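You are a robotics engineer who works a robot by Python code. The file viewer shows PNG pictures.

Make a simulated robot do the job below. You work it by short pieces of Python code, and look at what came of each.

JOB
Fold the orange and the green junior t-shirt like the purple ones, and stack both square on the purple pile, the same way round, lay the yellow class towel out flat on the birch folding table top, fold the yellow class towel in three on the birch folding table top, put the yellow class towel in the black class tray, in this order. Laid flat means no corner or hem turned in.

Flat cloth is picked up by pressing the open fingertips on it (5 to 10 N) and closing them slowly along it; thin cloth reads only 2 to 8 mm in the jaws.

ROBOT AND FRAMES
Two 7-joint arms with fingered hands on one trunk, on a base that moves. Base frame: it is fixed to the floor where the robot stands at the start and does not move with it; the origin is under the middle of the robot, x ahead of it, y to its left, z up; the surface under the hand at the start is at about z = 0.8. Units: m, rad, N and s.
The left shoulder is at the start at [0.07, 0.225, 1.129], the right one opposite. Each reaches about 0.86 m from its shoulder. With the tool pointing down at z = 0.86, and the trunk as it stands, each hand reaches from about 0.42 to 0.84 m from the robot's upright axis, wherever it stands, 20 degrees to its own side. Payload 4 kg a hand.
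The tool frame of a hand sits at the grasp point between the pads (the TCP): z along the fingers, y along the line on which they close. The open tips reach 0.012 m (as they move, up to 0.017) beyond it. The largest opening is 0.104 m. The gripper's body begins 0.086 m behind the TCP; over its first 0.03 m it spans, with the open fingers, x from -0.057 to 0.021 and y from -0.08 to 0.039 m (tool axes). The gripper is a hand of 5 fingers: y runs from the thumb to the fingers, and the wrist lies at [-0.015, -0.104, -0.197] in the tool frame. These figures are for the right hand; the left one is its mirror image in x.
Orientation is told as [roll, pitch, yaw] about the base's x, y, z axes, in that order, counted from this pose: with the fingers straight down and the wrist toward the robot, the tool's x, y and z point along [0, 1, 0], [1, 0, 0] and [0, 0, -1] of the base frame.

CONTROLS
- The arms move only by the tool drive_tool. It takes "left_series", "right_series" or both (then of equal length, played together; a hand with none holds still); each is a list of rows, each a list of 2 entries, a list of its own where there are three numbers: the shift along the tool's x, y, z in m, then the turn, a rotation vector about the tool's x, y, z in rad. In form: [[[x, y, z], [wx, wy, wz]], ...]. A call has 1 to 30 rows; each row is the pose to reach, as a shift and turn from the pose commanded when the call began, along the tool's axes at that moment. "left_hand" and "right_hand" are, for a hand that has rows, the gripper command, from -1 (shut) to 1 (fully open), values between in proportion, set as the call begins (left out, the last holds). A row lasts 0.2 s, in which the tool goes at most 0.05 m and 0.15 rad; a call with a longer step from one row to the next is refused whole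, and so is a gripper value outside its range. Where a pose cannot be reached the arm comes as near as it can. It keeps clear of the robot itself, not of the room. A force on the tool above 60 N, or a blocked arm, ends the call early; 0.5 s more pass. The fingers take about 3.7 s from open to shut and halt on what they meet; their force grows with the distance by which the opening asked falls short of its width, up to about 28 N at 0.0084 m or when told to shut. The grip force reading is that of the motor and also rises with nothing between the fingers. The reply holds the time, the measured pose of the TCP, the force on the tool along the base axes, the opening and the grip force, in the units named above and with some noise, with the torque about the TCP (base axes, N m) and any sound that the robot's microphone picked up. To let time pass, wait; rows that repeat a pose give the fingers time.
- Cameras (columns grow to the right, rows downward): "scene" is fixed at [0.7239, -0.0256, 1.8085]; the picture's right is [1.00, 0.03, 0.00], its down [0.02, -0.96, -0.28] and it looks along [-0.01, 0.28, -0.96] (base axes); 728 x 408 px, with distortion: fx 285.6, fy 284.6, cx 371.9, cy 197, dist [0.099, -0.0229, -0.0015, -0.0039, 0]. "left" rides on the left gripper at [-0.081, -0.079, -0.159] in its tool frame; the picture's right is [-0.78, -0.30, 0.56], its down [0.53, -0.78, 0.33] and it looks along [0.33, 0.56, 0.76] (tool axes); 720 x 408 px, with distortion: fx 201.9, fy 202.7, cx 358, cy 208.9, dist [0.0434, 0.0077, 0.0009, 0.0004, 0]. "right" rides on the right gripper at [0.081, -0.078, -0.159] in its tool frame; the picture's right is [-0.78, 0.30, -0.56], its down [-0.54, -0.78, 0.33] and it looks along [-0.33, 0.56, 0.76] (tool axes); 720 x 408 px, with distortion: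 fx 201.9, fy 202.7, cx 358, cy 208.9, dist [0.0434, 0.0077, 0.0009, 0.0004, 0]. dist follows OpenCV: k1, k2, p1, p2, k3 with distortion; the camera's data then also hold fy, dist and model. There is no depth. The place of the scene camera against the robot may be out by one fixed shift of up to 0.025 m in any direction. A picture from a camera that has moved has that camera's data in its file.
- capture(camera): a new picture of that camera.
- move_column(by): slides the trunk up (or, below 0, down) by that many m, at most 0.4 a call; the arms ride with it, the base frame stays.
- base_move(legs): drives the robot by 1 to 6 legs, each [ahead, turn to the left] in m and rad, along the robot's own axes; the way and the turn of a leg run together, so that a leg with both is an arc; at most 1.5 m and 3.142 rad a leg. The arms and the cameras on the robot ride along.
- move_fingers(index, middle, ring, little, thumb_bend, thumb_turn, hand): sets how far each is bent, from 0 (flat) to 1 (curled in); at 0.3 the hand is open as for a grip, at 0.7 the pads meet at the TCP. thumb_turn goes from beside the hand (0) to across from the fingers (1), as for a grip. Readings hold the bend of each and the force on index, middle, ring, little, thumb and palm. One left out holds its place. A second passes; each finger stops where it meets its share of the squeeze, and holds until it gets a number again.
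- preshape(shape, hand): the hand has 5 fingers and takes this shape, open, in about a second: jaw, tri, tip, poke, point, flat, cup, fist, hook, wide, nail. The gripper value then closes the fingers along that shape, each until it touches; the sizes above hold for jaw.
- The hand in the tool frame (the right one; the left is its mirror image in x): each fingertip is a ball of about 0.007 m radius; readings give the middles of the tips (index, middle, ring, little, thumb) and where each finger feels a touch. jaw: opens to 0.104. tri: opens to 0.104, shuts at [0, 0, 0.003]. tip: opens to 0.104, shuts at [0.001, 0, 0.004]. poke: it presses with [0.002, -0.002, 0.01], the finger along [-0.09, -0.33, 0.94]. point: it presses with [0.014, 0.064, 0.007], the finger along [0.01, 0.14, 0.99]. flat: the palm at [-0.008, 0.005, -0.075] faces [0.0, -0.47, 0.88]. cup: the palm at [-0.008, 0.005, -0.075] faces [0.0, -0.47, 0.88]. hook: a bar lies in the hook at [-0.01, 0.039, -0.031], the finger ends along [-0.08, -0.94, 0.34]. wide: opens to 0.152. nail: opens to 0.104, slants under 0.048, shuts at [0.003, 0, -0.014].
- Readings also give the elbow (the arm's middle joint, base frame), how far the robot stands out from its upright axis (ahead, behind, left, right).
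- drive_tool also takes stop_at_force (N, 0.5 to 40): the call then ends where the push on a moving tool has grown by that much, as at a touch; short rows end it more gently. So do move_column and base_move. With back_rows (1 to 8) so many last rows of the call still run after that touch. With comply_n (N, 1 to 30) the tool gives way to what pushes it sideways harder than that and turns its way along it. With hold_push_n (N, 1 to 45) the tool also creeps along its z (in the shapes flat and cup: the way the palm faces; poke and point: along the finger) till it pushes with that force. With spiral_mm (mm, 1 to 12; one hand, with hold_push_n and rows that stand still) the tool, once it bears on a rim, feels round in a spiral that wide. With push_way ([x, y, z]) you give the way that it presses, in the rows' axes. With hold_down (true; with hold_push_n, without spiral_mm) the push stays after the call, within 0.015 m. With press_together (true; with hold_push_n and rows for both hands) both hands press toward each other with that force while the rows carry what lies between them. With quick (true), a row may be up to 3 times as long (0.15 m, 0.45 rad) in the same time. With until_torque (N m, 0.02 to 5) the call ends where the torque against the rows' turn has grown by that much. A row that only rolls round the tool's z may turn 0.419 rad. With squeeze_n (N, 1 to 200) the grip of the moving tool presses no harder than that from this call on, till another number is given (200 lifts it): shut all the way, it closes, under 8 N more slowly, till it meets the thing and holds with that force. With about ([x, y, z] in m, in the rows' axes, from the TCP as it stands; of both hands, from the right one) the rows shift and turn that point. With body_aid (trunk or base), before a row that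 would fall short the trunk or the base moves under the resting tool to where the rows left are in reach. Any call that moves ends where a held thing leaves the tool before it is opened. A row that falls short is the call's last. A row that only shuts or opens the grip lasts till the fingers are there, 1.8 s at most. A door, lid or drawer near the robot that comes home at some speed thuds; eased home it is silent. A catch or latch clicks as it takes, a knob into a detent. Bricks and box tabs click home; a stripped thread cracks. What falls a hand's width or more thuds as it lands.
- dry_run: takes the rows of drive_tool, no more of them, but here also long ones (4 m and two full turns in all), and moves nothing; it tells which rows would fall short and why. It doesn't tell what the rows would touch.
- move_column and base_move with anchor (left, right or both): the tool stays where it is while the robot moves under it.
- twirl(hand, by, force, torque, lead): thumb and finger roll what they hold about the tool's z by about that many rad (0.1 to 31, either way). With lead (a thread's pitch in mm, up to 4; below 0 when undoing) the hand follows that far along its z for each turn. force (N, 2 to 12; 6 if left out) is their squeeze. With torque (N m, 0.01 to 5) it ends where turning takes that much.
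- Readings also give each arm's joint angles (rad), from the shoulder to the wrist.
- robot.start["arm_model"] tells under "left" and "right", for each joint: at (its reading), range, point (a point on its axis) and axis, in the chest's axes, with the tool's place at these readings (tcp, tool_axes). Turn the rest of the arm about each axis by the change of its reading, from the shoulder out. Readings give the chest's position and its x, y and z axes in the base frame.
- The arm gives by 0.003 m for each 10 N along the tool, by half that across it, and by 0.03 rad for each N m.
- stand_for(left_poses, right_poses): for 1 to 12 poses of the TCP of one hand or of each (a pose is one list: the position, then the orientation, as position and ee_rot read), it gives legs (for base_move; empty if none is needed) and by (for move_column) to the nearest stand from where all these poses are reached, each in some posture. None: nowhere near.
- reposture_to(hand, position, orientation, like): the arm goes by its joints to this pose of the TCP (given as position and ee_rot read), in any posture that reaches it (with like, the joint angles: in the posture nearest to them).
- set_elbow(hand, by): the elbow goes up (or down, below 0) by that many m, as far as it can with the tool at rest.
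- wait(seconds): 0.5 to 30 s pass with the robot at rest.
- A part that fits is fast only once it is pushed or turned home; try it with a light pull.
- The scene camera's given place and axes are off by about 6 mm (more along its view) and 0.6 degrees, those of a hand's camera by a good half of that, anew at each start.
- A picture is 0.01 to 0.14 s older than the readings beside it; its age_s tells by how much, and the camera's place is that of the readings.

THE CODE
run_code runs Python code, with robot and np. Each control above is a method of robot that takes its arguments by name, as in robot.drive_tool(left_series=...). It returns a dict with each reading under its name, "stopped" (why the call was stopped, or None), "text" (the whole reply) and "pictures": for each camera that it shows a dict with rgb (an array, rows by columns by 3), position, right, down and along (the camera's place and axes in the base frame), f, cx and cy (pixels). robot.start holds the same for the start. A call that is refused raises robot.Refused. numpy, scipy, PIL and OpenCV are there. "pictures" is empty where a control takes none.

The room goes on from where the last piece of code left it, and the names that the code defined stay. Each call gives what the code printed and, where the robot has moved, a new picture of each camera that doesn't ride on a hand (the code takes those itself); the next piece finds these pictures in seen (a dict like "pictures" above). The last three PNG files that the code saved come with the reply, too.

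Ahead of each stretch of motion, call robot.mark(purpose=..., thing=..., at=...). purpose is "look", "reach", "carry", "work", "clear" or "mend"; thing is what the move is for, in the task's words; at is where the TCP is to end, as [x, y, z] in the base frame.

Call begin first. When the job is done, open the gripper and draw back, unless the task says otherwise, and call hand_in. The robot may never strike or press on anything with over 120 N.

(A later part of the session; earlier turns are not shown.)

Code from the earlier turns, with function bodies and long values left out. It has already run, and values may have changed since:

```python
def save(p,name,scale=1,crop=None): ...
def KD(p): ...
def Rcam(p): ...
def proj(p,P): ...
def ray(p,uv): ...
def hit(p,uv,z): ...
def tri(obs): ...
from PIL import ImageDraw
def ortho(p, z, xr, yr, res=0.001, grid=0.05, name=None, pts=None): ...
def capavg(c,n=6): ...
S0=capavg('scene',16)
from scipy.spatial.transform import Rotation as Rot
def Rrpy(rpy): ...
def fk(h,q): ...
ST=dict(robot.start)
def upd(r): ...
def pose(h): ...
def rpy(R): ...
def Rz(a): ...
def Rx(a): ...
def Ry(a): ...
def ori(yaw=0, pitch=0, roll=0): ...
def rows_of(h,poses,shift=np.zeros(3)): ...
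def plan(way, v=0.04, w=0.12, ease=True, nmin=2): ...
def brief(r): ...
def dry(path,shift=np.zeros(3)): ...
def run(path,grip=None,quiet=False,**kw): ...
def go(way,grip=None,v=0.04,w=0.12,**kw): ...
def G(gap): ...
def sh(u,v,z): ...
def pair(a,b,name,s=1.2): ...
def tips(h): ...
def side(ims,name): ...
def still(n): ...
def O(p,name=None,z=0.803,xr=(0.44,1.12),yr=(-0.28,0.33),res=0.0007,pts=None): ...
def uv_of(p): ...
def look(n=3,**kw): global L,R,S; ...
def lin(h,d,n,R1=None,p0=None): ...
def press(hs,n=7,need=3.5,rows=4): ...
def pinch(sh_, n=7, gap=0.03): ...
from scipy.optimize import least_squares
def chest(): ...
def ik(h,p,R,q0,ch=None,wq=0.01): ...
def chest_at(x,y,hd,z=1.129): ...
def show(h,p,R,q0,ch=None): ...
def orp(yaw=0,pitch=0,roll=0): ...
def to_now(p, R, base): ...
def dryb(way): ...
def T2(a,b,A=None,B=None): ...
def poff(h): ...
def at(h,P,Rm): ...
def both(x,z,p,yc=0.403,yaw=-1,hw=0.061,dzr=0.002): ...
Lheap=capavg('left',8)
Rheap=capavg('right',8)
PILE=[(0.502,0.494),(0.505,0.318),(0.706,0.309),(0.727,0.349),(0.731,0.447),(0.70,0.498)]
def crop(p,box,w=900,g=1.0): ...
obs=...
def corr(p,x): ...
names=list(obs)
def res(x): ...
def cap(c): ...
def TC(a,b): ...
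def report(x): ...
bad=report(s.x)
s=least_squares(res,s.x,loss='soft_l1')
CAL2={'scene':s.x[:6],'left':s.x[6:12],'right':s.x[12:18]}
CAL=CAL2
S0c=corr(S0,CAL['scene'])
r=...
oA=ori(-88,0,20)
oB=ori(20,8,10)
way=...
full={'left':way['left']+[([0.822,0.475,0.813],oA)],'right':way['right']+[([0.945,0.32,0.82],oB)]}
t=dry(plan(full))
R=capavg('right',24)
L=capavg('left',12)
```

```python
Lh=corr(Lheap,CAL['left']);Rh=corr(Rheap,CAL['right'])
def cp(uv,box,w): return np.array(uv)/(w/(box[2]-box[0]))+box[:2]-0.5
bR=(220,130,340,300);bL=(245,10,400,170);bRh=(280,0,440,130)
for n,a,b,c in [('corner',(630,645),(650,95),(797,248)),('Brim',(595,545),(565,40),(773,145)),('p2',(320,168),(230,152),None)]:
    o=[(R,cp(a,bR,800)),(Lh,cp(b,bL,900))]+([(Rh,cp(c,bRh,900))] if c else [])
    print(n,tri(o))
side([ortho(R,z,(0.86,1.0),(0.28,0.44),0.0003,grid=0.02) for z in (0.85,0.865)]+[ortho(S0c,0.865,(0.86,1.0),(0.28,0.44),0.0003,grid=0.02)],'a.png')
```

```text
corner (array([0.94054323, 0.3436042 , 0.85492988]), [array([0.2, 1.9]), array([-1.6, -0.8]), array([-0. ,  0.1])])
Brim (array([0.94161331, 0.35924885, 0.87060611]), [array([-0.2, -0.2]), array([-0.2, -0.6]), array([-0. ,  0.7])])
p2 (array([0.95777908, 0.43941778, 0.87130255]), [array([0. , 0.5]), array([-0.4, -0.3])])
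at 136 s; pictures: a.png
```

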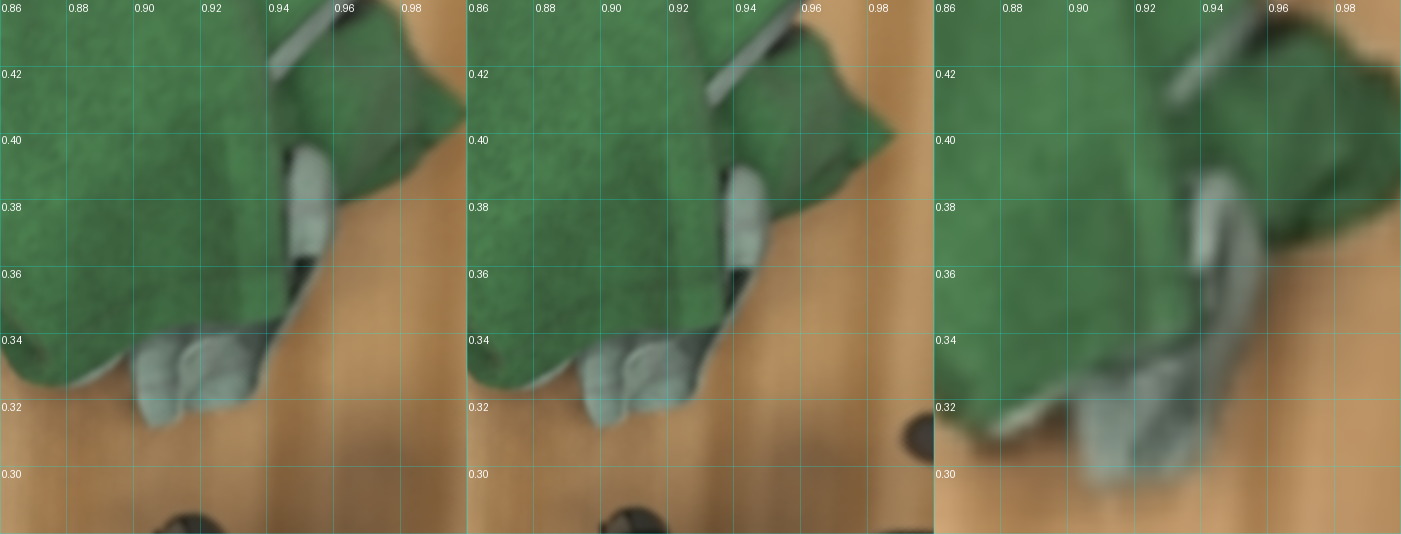

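```python
oC=ori(55,58,0);pC=np.array([0.921,0.356,0.860])
pre=pC-oC[:,2]*0.05
way={'right':[([0.905,0.295,0.895],ori(38,35,5)),(pre,oC)]}
t=dry(plan({'right':way['right']+[(pC,oC)]}));print(t,pre)
assert 'every row' in t
robot.mark(purpose='reach',thing='green junior t-shirt',at=pC.tolist())
go(way,{'right':G(0.042)})
R=capavg('right',10);L=capavg('left',4);save(R,'a.png',2)
def mark_img(p,pts,box,w=900,g=0.8):
    im=crop(p,box,w,g);d=ImageDraw.Draw(im);s=w/(box[2]-box[0])
    for uv in proj(p,pts):
        u,v=(uv+0.5-box[:2])*s;d.ellipse([u-5,v-5,u+5,v+5],outline=(255,0,0))
    return im
tp=pC+np.array(ST['right_fingertips'])[[0,4]]@oC.T;print(tp)
mark_img(R,np.vstack([tp,pC,[0.937,0.342,0.86]]),(230,150,430,330),1000).save('b.png')
```

```text
every row is in reach
right fingertips at the last pose, as now bent (base frame): [[0.934, 0.375, 0.889], [0.904, 0.316, 0.881], [0.913, 0.3, 0.883], [0.918, 0.289, 0.886], [0.911, 0.341, 0.826]] [0.89667898 0.32126598 0.88649596]
t=138.2 stop=None
 l p=[0.7998, 0.4763, 0.8751] rpy=[20.1, 0.2, -87.9] F=[0.3, -0.6, 0.8] gap=0.0627 gf=0.1 ff=[0.0, 0.0, 0.1, 0.0, 0.0, 0.0] el=[0.436, 0.558, 1.019]
 r p=[0.8965, 0.3215, 0.8856] rpy=[-0.4, -58.0, 55.7] F=[-2.2, 3.1, 2.5] gap=0.0426 gf=0.1 ff=[0.0, 0.1, 0.1, 0.0, 0.0, 0.0] el=[0.578, -0.105, 0.893]
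[[0.93212949 0.37015111 0.88178465]
 [0.91391414 0.34465993 0.8339122 ]]
at 138 s; pictures: scene, a.png, b.png
```

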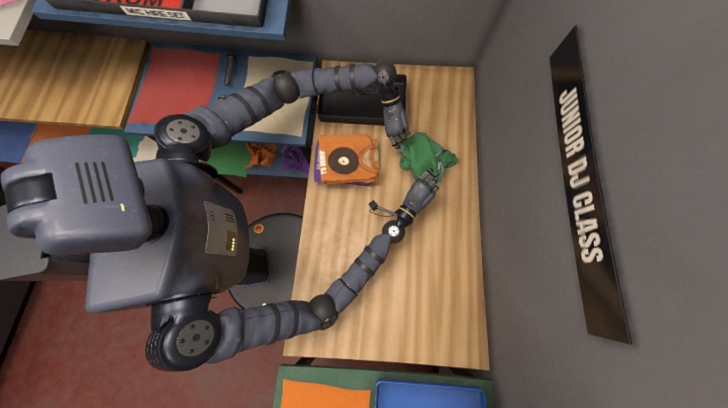

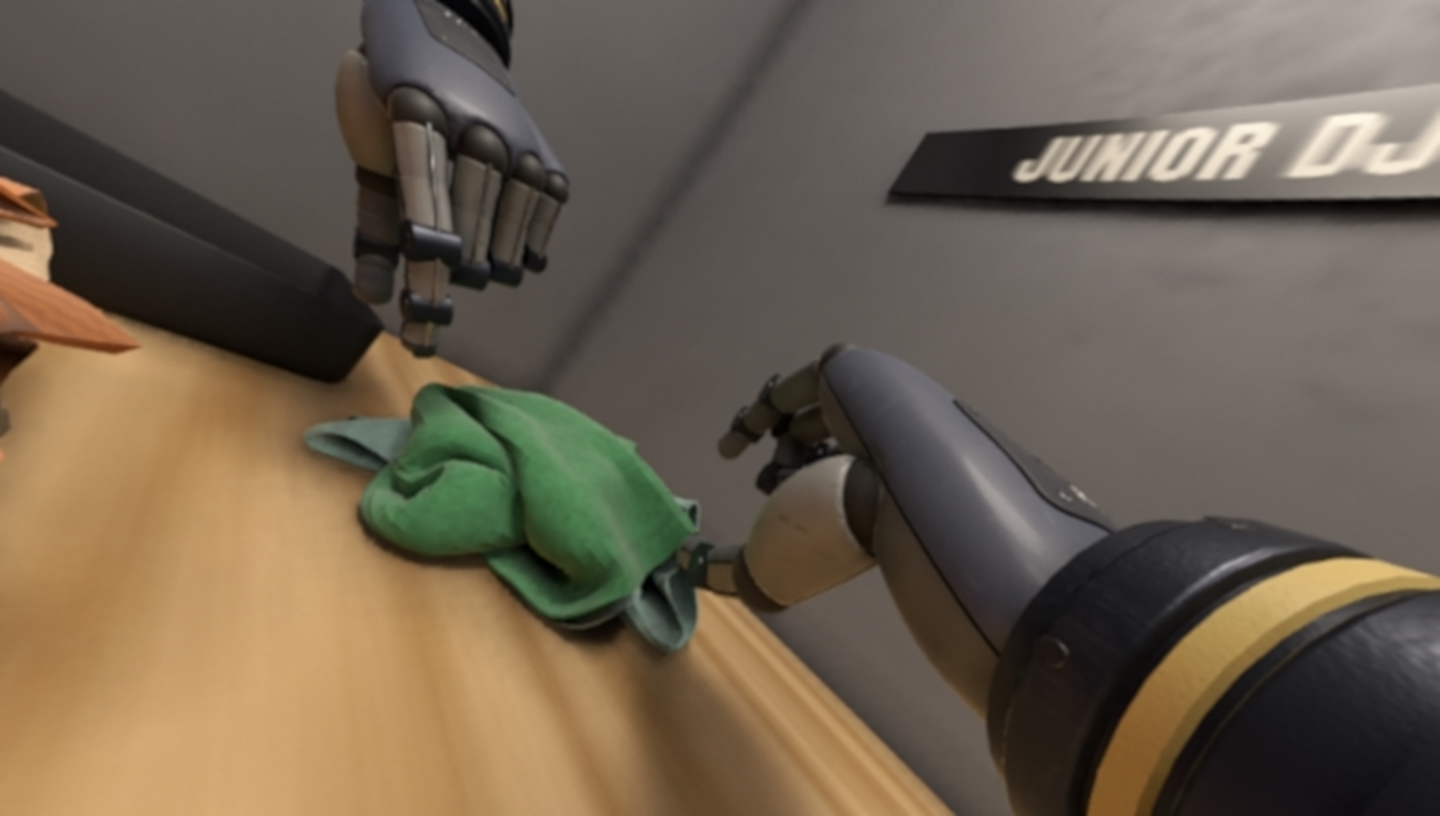

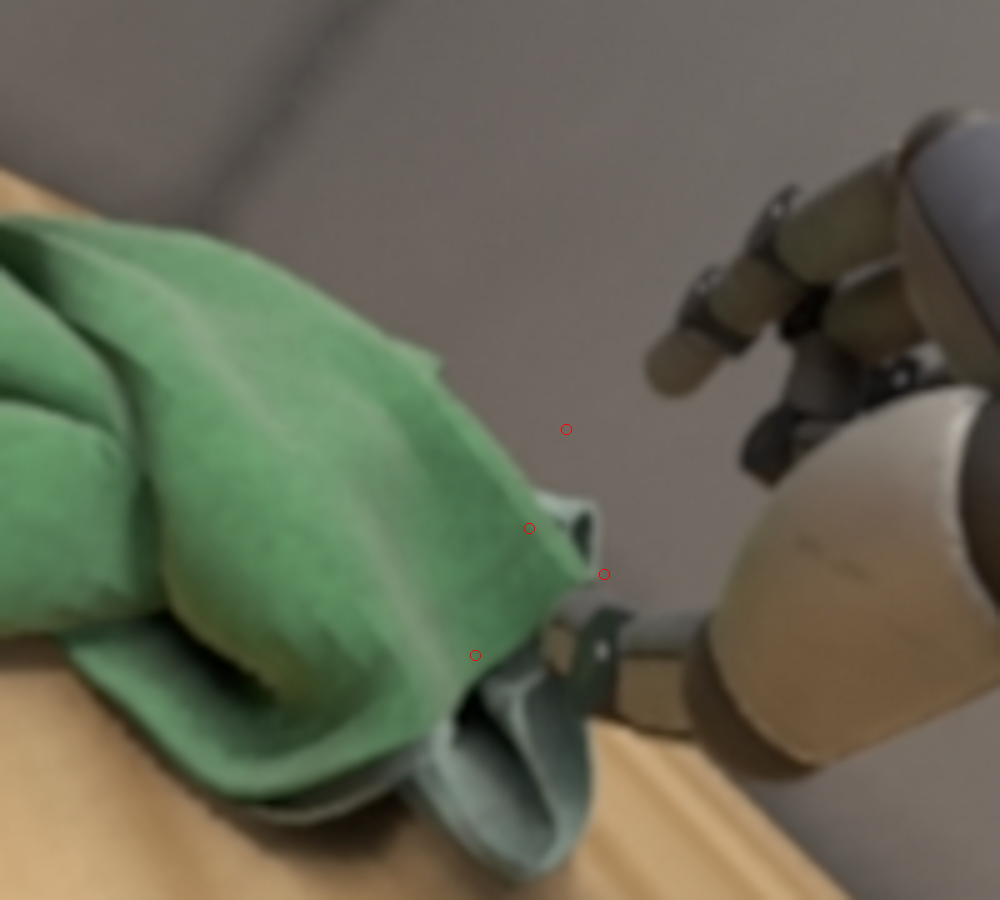

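```python
def twist(Rm,a): return Rm@Rot.from_euler('z',a,degrees=True).as_matrix()
for a in(20,-20): print(a,twist(ori(52,56),a)[:,1])
oC=twist(ori(52,56),20) if twist(ori(52,56),20)[0,1]<twist(ori(52,56),-20)[0,1] else twist(ori(52,56),-20)
th_off=np.array(ST['right_fingertips'])[4]
def by_thumb(P): return (np.array(P)-oC@th_off,oC)
way={'right':[by_thumb([0.908,0.313,0.843]),by_thumb([0.918,0.328,0.838]),by_thumb([0.925,0.348,0.837])]}
t=dry(plan(way));print(t)
assert 'every row' in t
go(way,v=0.015,w=0.08)
R=capavg('right',6);crop(R,(230,150,430,330),900,0.8).save('a.png');print(tips('right')[[0,4]])
```

```text
20 [0.59302684 0.20350695 0.77904049]
-20 [0.05399574 0.6246442  0.77904049]
every row is in reach
right fingertips at the last pose, as now bent (base frame): [[0.928, 0.384, 0.881], [0.908, 0.327, 0.887], [0.917, 0.314, 0.893], [0.923, 0.303, 0.9], [0.925, 0.348, 0.837]]
t=140.6 stop=None
 l p=[0.7997, 0.4763, 0.8752] rpy=[20.1, 0.2, -87.9] F=[0.0, -0.9, 0.6] gap=0.0627 gf=0.0 ff=[0.0, 0.1, 0.0, 0.0, 0.1, 0.0] el=[0.436, 0.558, 1.019]
 r p=[0.9248, 0.3646, 0.8612] rpy=[-26.8, -51.4, 84.8] F=[-1.3, 4.4, 1.7] gap=0.0426 gf=0.0 ff=[0.0, 0.0, 0.0, 0.1, 0.0, 0.0] el=[0.592, -0.031, 0.93]
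[[0.92913712 0.38398537 0.88130191]
 [0.92502899 0.34778725 0.83718628]]
at 141 s; pictures: scene, a.png
```

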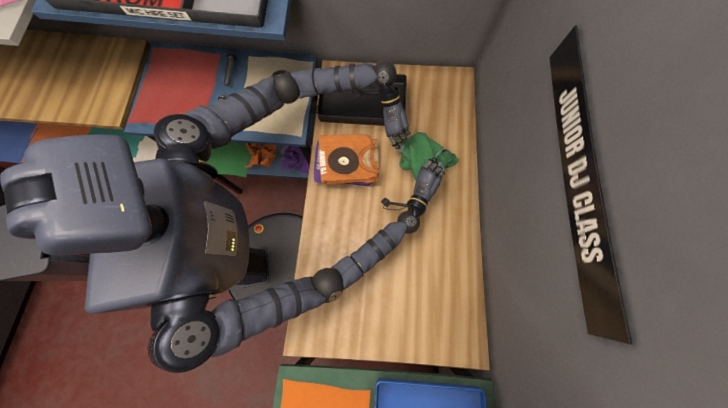

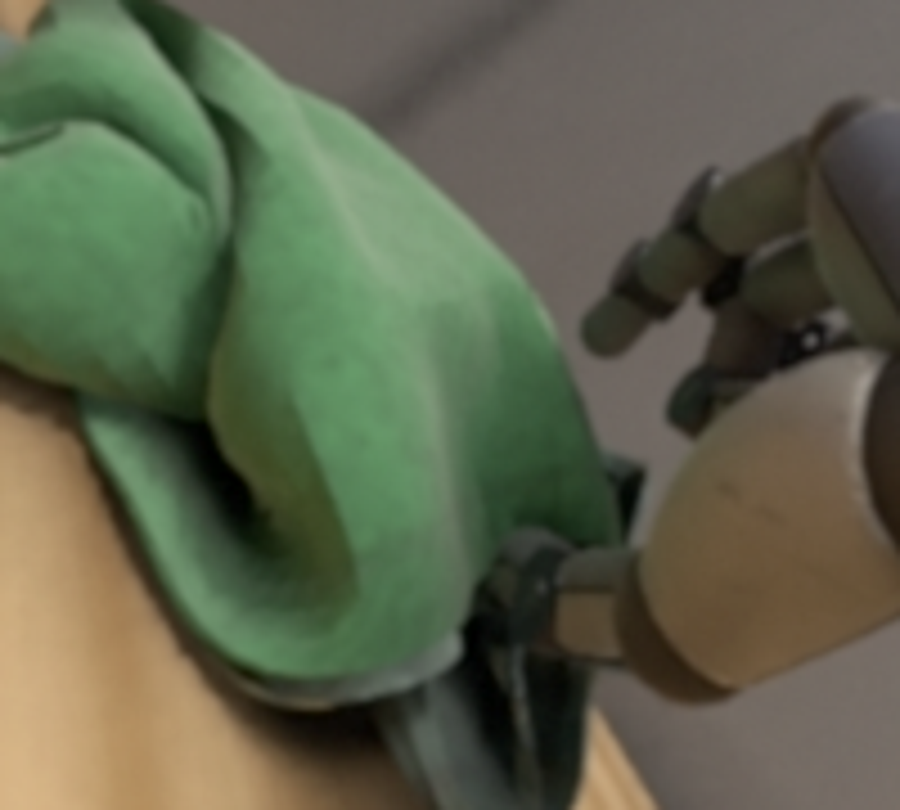

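```python
R=capavg('right',20);L=capavg('left',6)
side([mark_img(R,tips('right')[[0,4]],(300,215,400,325),900,0.55),crop(L,(220,120,420,330),900,0.7)],'a.png')
```

```text
at 141 s; pictures: a.png
```

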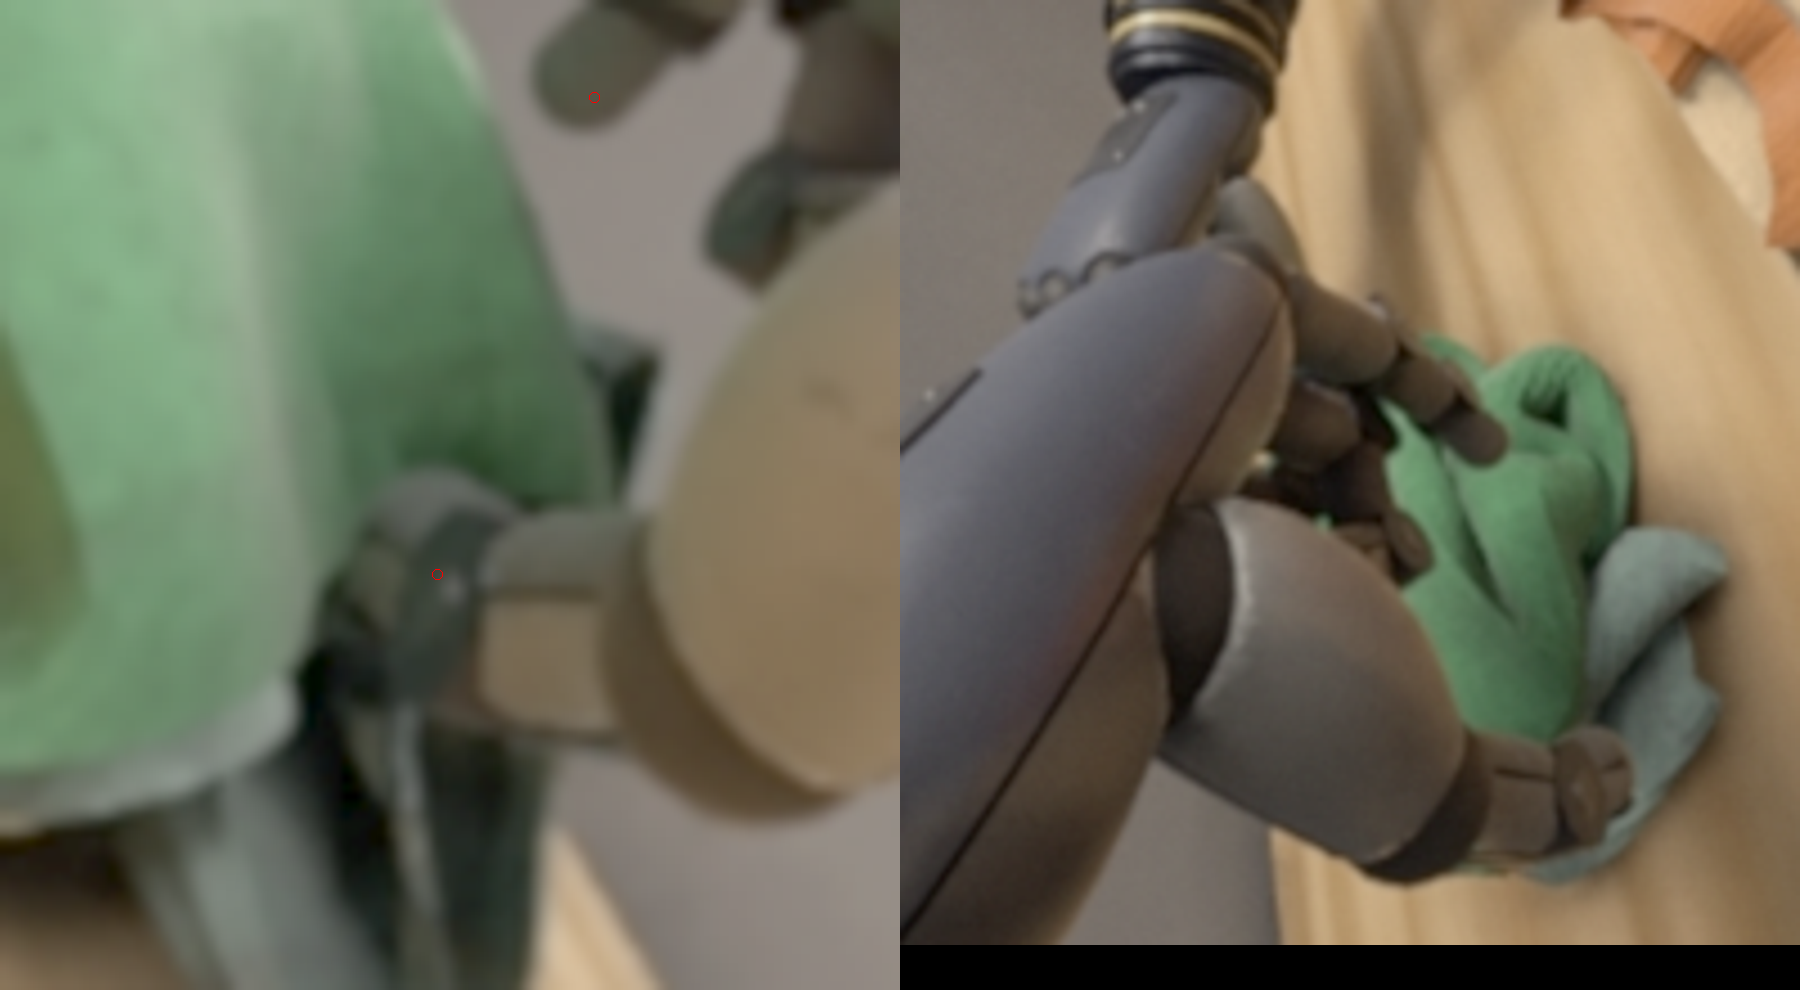

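```python
run({'right':lin('right',[-0.004,0.002,-0.003],9)},{'right':-1})
print(tips('right')[[0,4]])
robot.mark(purpose='carry',thing='green junior t-shirt',at=[0.92,0.29,0.97])
go({'right':[([0.92,0.345,0.90],oC),([0.92,0.28,0.965],ori(45,40))]},v=0.025)
look(xr=(0.72,1.1),yr=(0.15,0.6),z=0.84,res=0.0005)
```

```text
t=144.9 stop=None
 l p=[0.7997, 0.4764, 0.875] rpy=[20.1, 0.2, -87.9] F=[-0.1, -0.7, 0.7] gap=0.0627 gf=0.1 ff=[0.0, 0.1, 0.0, 0.1, 0.0, 0.0] el=[0.436, 0.558, 1.02]
 r p=[0.9208, 0.3669, 0.8584] rpy=[-26.8, -51.4, 84.8] F=[-1.0, 3.9, 2.2] gap=0.0000 gf=28.0 ff=[0.1, 0.1, 0.1, 0.0, 0.0, 0.1] el=[0.602, -0.043, 0.938]
[[0.92190833 0.3748784  0.86016545]
 [0.92381933 0.36442408 0.85144849]]
t=147.2 stop=None
 l p=[0.7998, 0.4762, 0.8752] rpy=[20.1, 0.2, -88.0] F=[-0.1, -0.8, 0.6] gap=0.0627 gf=0.1 ff=[0.0, 0.1, 0.0, 0.0, 0.0, 0.0] el=[0.436, 0.558, 1.019]
 r p=[0.9205, 0.2795, 0.965] rpy=[-0.3, -39.8, 45.0] F=[-0.8, 4.2, 1.9] gap=0.0000 gf=27.7 ff=[0.1, 0.0, 0.1, 0.0, 0.0, 0.1] el=[0.675, -0.164, 1.094]
at 147 s; pictures: scene, a.png, b.png, c.png
```

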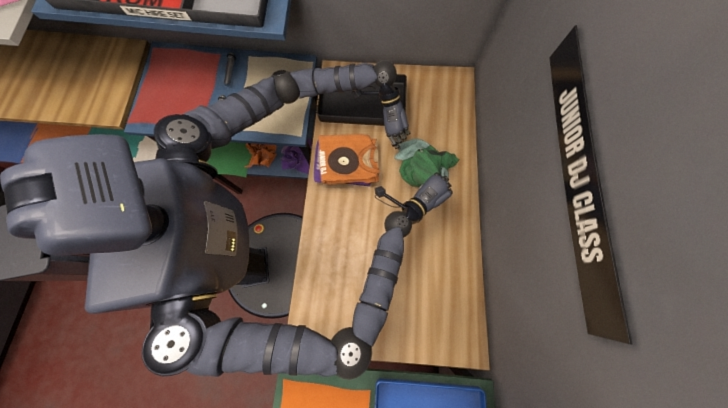

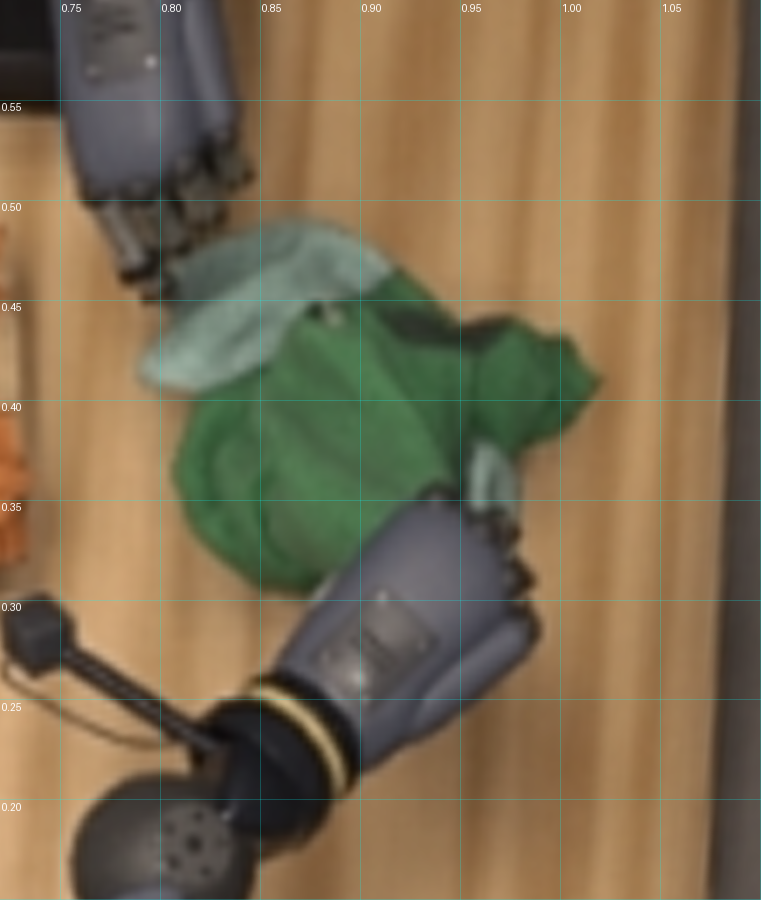

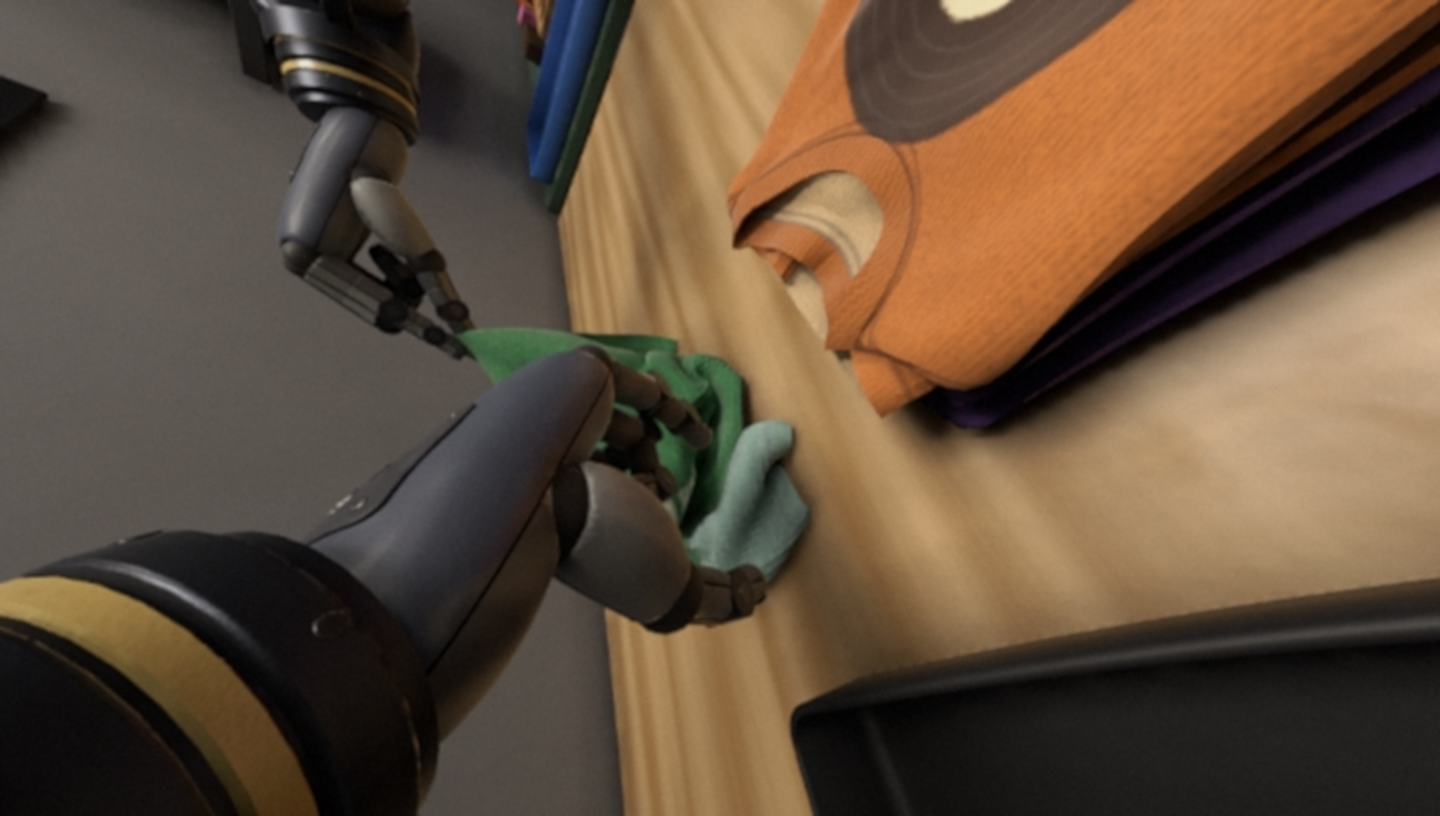

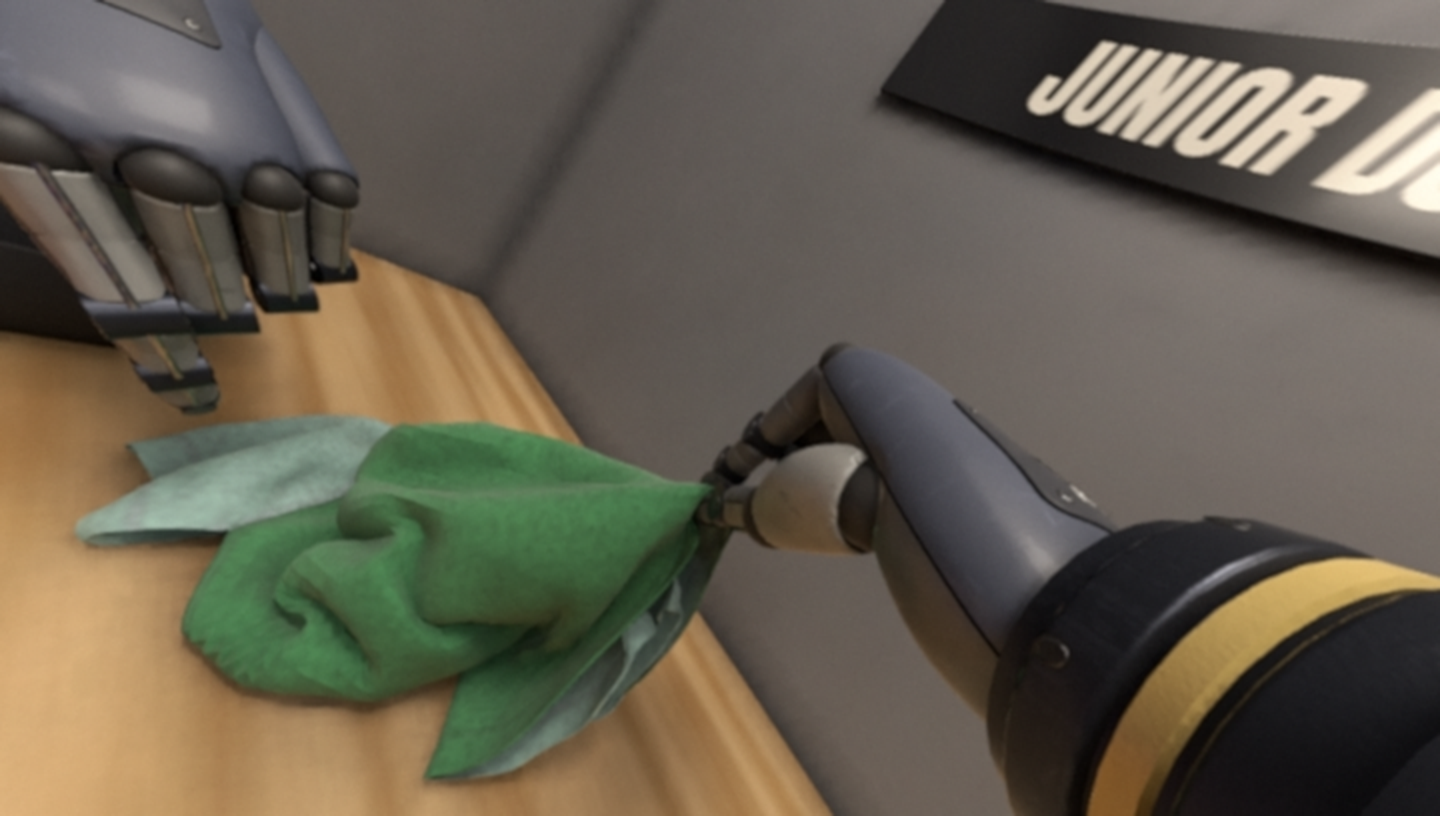

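```python
robot.mark(purpose='carry',thing='green junior t-shirt',at=[0.86,0.02,1.13])
way={'right':[([0.90,0.19,1.06],ori(38,42)),([0.86,0.04,1.13],ori(25,45))],
     'left':[([0.78,0.44,0.94],ori(-70,8,10)),([0.74,0.33,0.99],ori(-40,20,0))]}
t=dry(plan(way));print(t);assert 'every row' in t
go(way,v=0.03)
look(xr=(0.6,1.1),yr=(-0.15,0.55),z=0.82,res=0.0007)
```

```text
every row is in reach
left fingertips at the last pose, as now bent (base frame): [[0.769, 0.306, 1.0], [0.731, 0.35, 1.033], [0.737, 0.366, 1.04], [0.742, 0.376, 1.046], [0.713, 0.353, 0.975]]
right fingertips at the last pose, as now bent (base frame): [[0.867, 0.044, 1.13], [0.825, 0.012, 1.169], [0.826, -0.005, 1.173], [0.827, -0.018, 1.175], [0.86, 0.037, 1.122]]
t=150.5 stop=None
 l p=[0.7404, 0.33, 0.991] rpy=[-0.3, -20.0, -40.0] F=[0.7, 0.5, 0.6] gap=0.0627 gf=0.1 ff=[0.1, 0.0, 0.0, 0.0, 0.0, 0.0] el=[0.375, 0.595, 1.026]
 r p=[0.8604, 0.0392, 1.1291] rpy=[0.3, -44.9, 24.9] F=[0.1, 2.1, 0.6] gap=0.0000 gf=28.0 ff=[0.0, 0.1, 0.1, 0.1, 0.0, 0.0] el=[0.584, -0.362, 1.171]
at 152 s; pictures: scene, a.png, b.png, c.png
```

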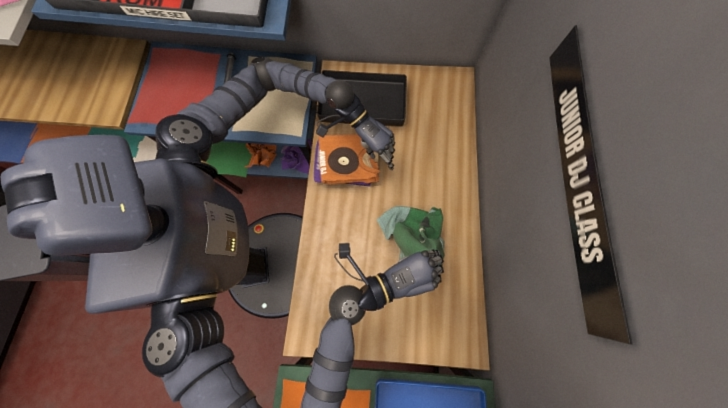

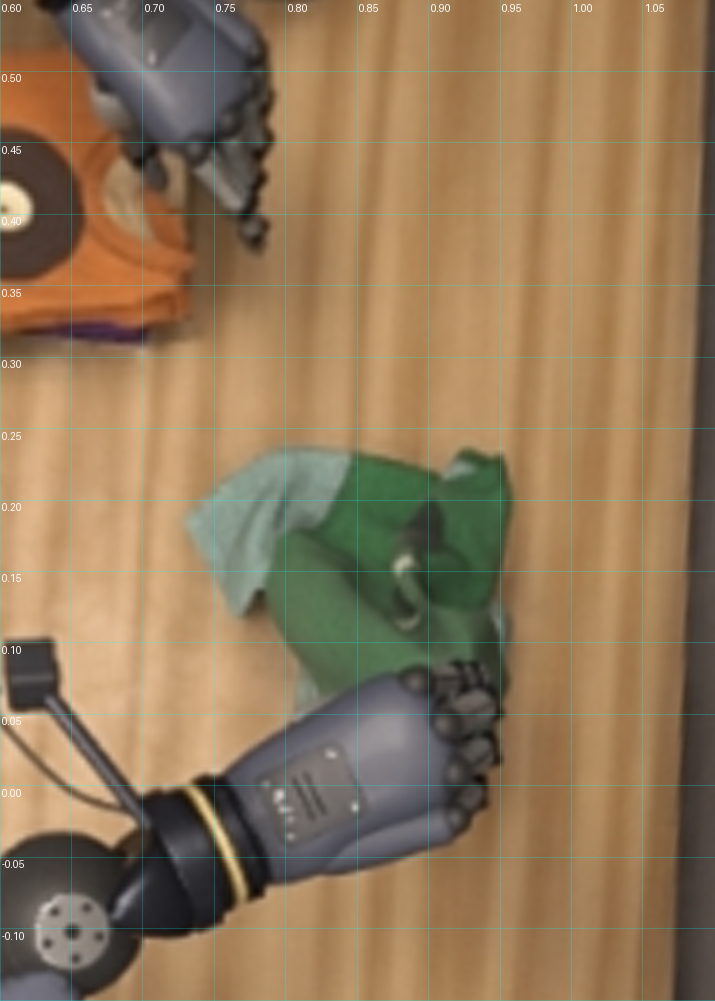

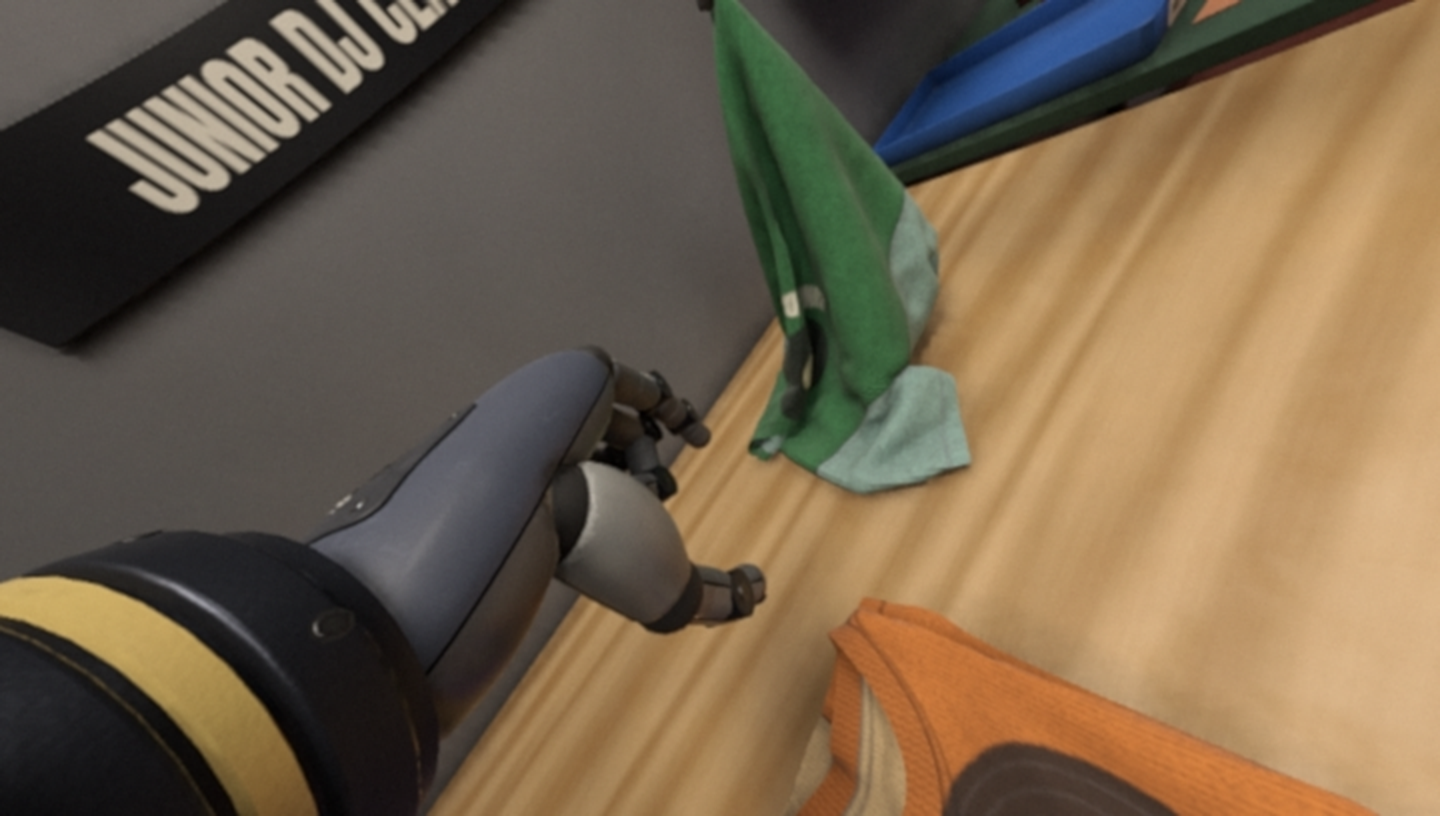

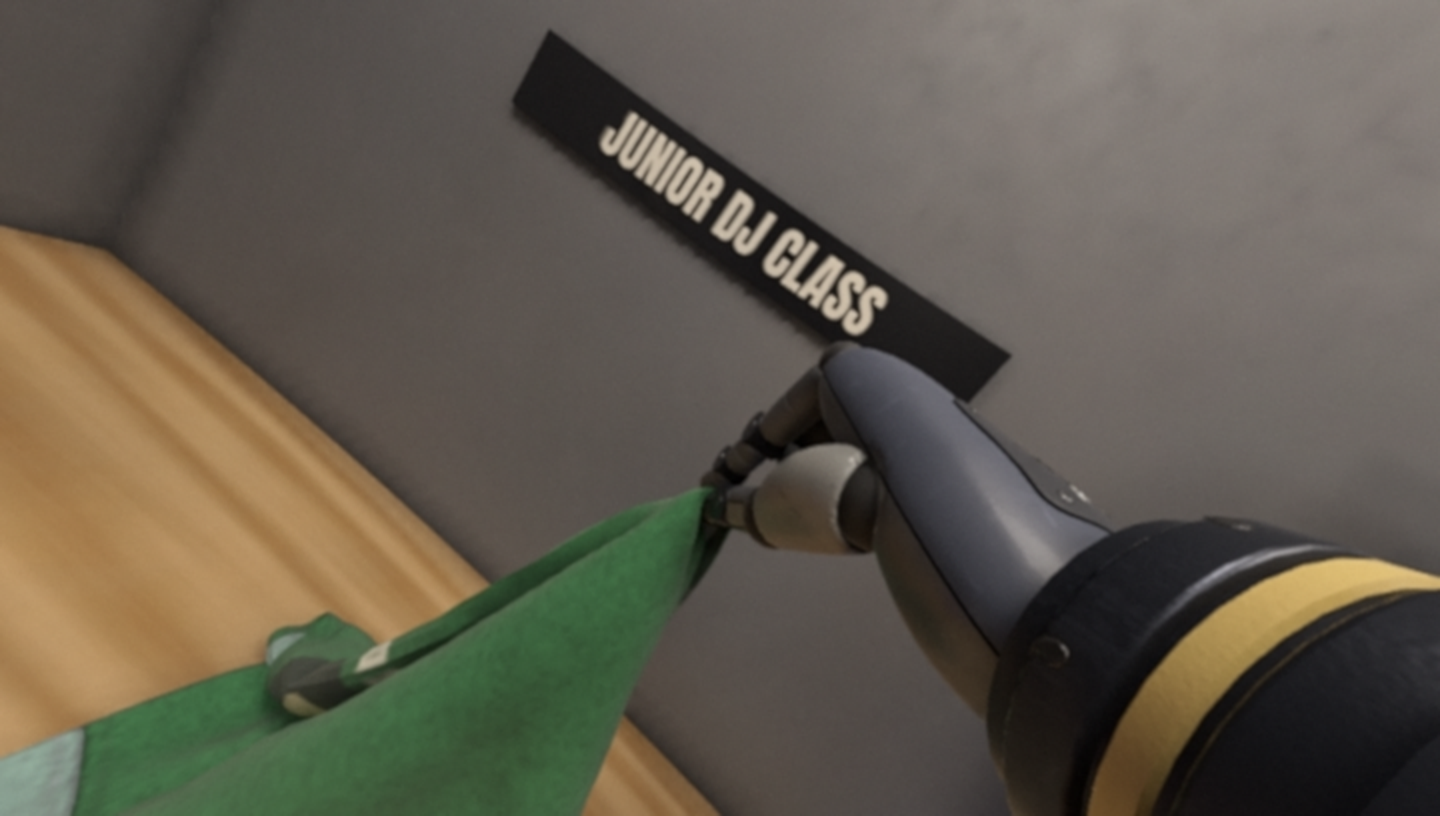

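```python
L=capavg('left',16);S=capavg('scene',16)
bL=(340,0,510,260);bS=(365,190,460,290)
side([crop(L,bL,700,0.75),crop(S,bS,950,0.8)],'a.png')
```

```text
at 152 s; pictures: a.png
```

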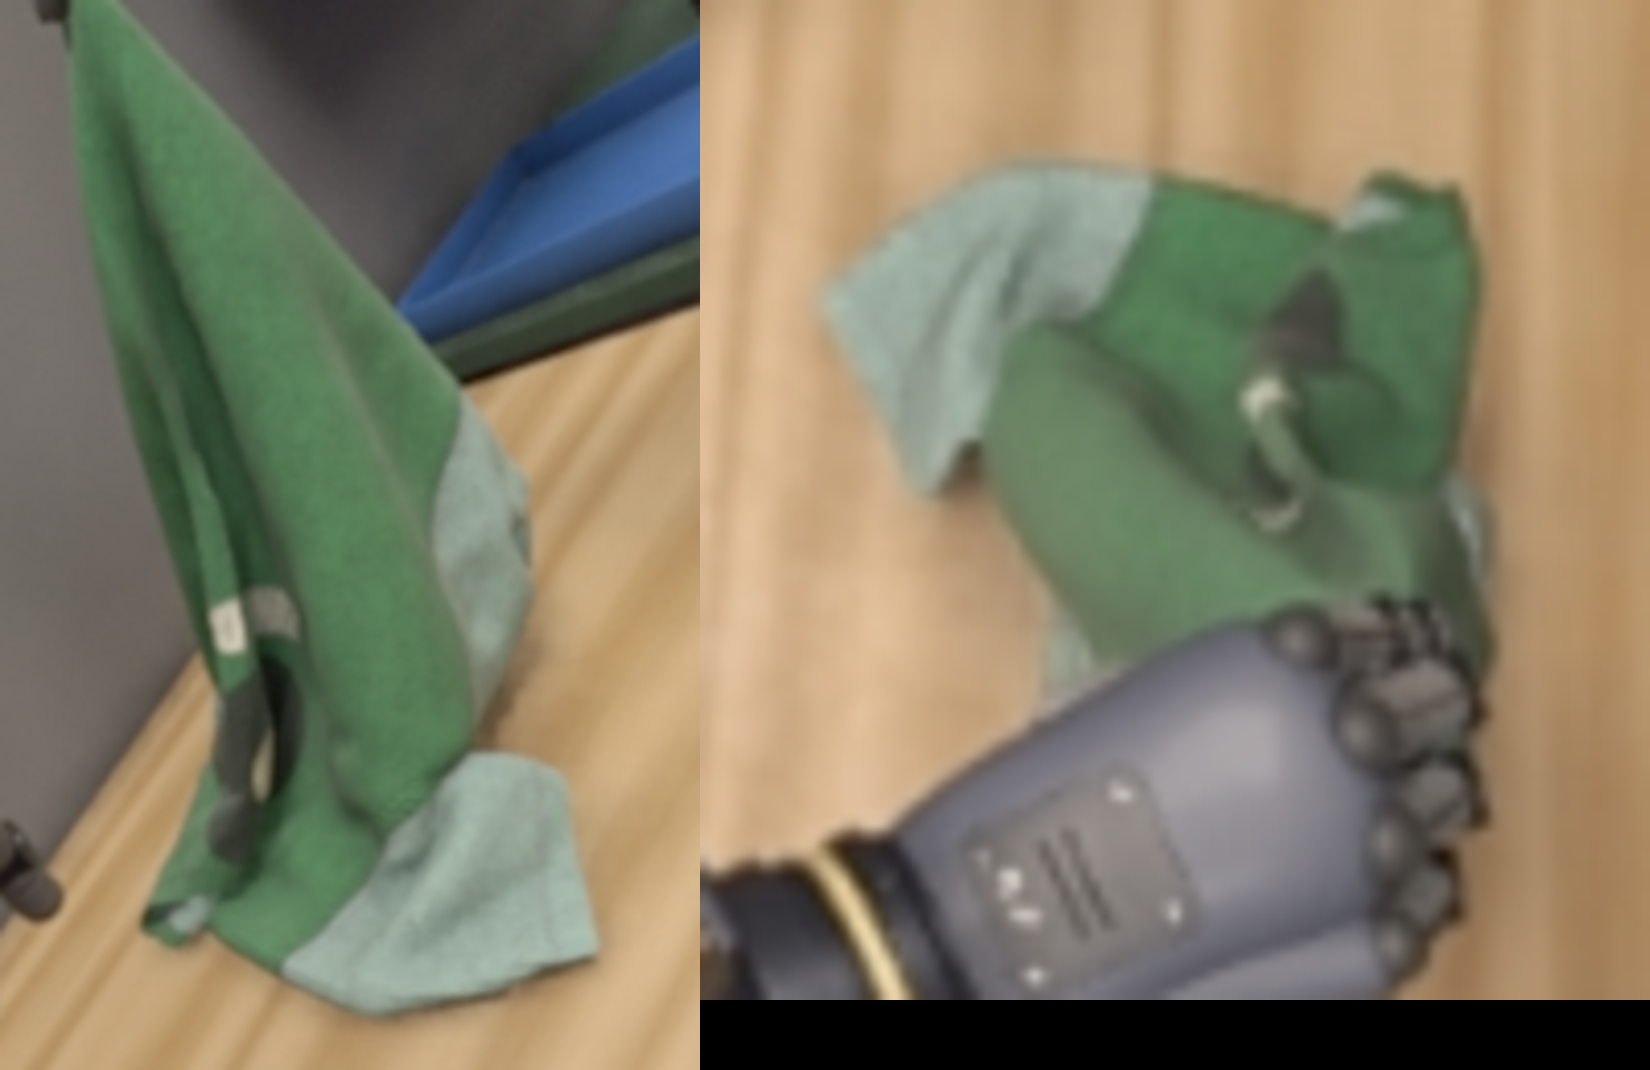

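```python
P=(tips('right')[0]+tips('right')[4])/2;print(P)
for a,b in [((465,398),(1115-700,662)),((465,398),(1095-700,665)),((528,490),(1040-700,715)),((598,955),(822-700,300)),((283,970),(1152-700,180))]:
    X,e=tri([(L,cp(a,bL,700)),(S,cp(b,bS,950))]);print(np.round(X,3),e,np.linalg.norm(X-P))
d=ray(L,cp((465,398),bL,700))[0]
pts=np.array([L['position']+d*t for t in np.arange(0.38,0.56,0.02)]);print(np.round(np.c_[pts,np.linalg.norm(pts-P,axis=1)],3))
mark_img(S,pts,bS,950).save('a.png')
```

```text
[0.86343008 0.04013802 1.12552316]
[0.804 0.046 0.952] [array([-9. ,  4.2]), array([-4. ,  2.2])] 0.1835967792345759
[0.801 0.047 0.952] [array([-7.2,  3.4]), array([-3.2,  1.8])] 0.18434956670167735
[0.792 0.038 0.902] [array([-4.4,  1.8]), array([-1.9,  1. ])] 0.23497853213585237
[0.731 0.189 0.804] [array([ 0.5, -0.1]), array([ 0.2, -0.1])] 0.3781841257945394
[0.847 0.234 0.814] [array([ 0.7, -0.2]), array([ 0.3, -0.3])] 0.36712722003445736
[[ 0.782  0.057  0.959  0.186]
 [ 0.792  0.041  0.951  0.189]
 [ 0.802  0.026  0.943  0.193]
 [ 0.812  0.011  0.935  0.2  ]
 [ 0.821 -0.005  0.927  0.208]
 [ 0.831 -0.02   0.918  0.218]
 [ 0.841 -0.035  0.91   0.229]
 [ 0.851 -0.051  0.902  0.241]
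 [ 0.861 -0.066  0.894  0.255]
 [ 0.871 -0.081  0.886  0.269]]
at 152 s; pictures: a.png
```

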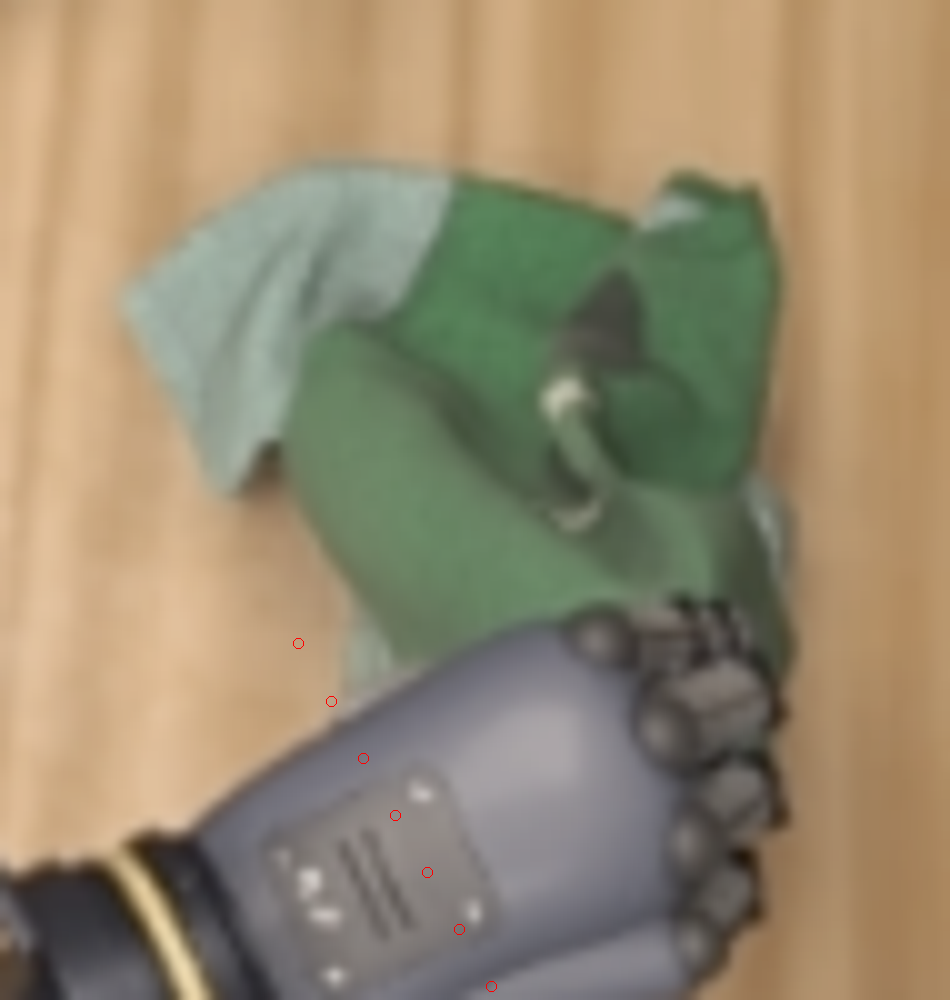

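```python
robot.mark(purpose='reach',thing='green junior t-shirt',at=[0.84,0.215,0.813])
way={'left':[([0.80,0.27,0.91],ori(-25,8)),([0.838,0.222,0.85],ori(-15))]}
t=dry(plan({'left':way['left']+[([0.84,0.215,0.813],ori(-15))]}));print(t);assert 'every row' in t
go(way,{'left':G(0.036)})
L=capavg('left',4);save(L,'b.png',2)
O(L,'a.png',xr=(0.7,1.0),yr=(0.08,0.3),z=0.808,res=0.0003,pts=tips('left')[[0,4]])
```

```text
every row is in reach
left fingertips at the last pose, as now bent (base frame): [[0.877, 0.206, 0.809], [0.839, 0.225, 0.86], [0.84, 0.241, 0.868], [0.842, 0.252, 0.875], [0.803, 0.225, 0.81]]
t=154.2 stop=None
 l p=[0.8385, 0.2225, 0.8493] rpy=[-0.1, -0.2, -14.9] F=[-0.4, 1.5, 0.6] gap=0.0333 gf=0.1 ff=[0.0, 0.0, 0.0, 0.0, 0.0, 0.0] el=[0.508, 0.462, 0.989]
 r p=[0.8606, 0.0392, 1.1291] rpy=[0.2, -44.8, 24.9] F=[-0.2, 2.4, 0.6] gap=0.0000 gf=28.0 ff=[0.0, 0.1, 0.1, 0.1, 0.1, 0.1] el=[0.584, -0.361, 1.172]
at 154 s; pictures: scene, b.png, a.png
```

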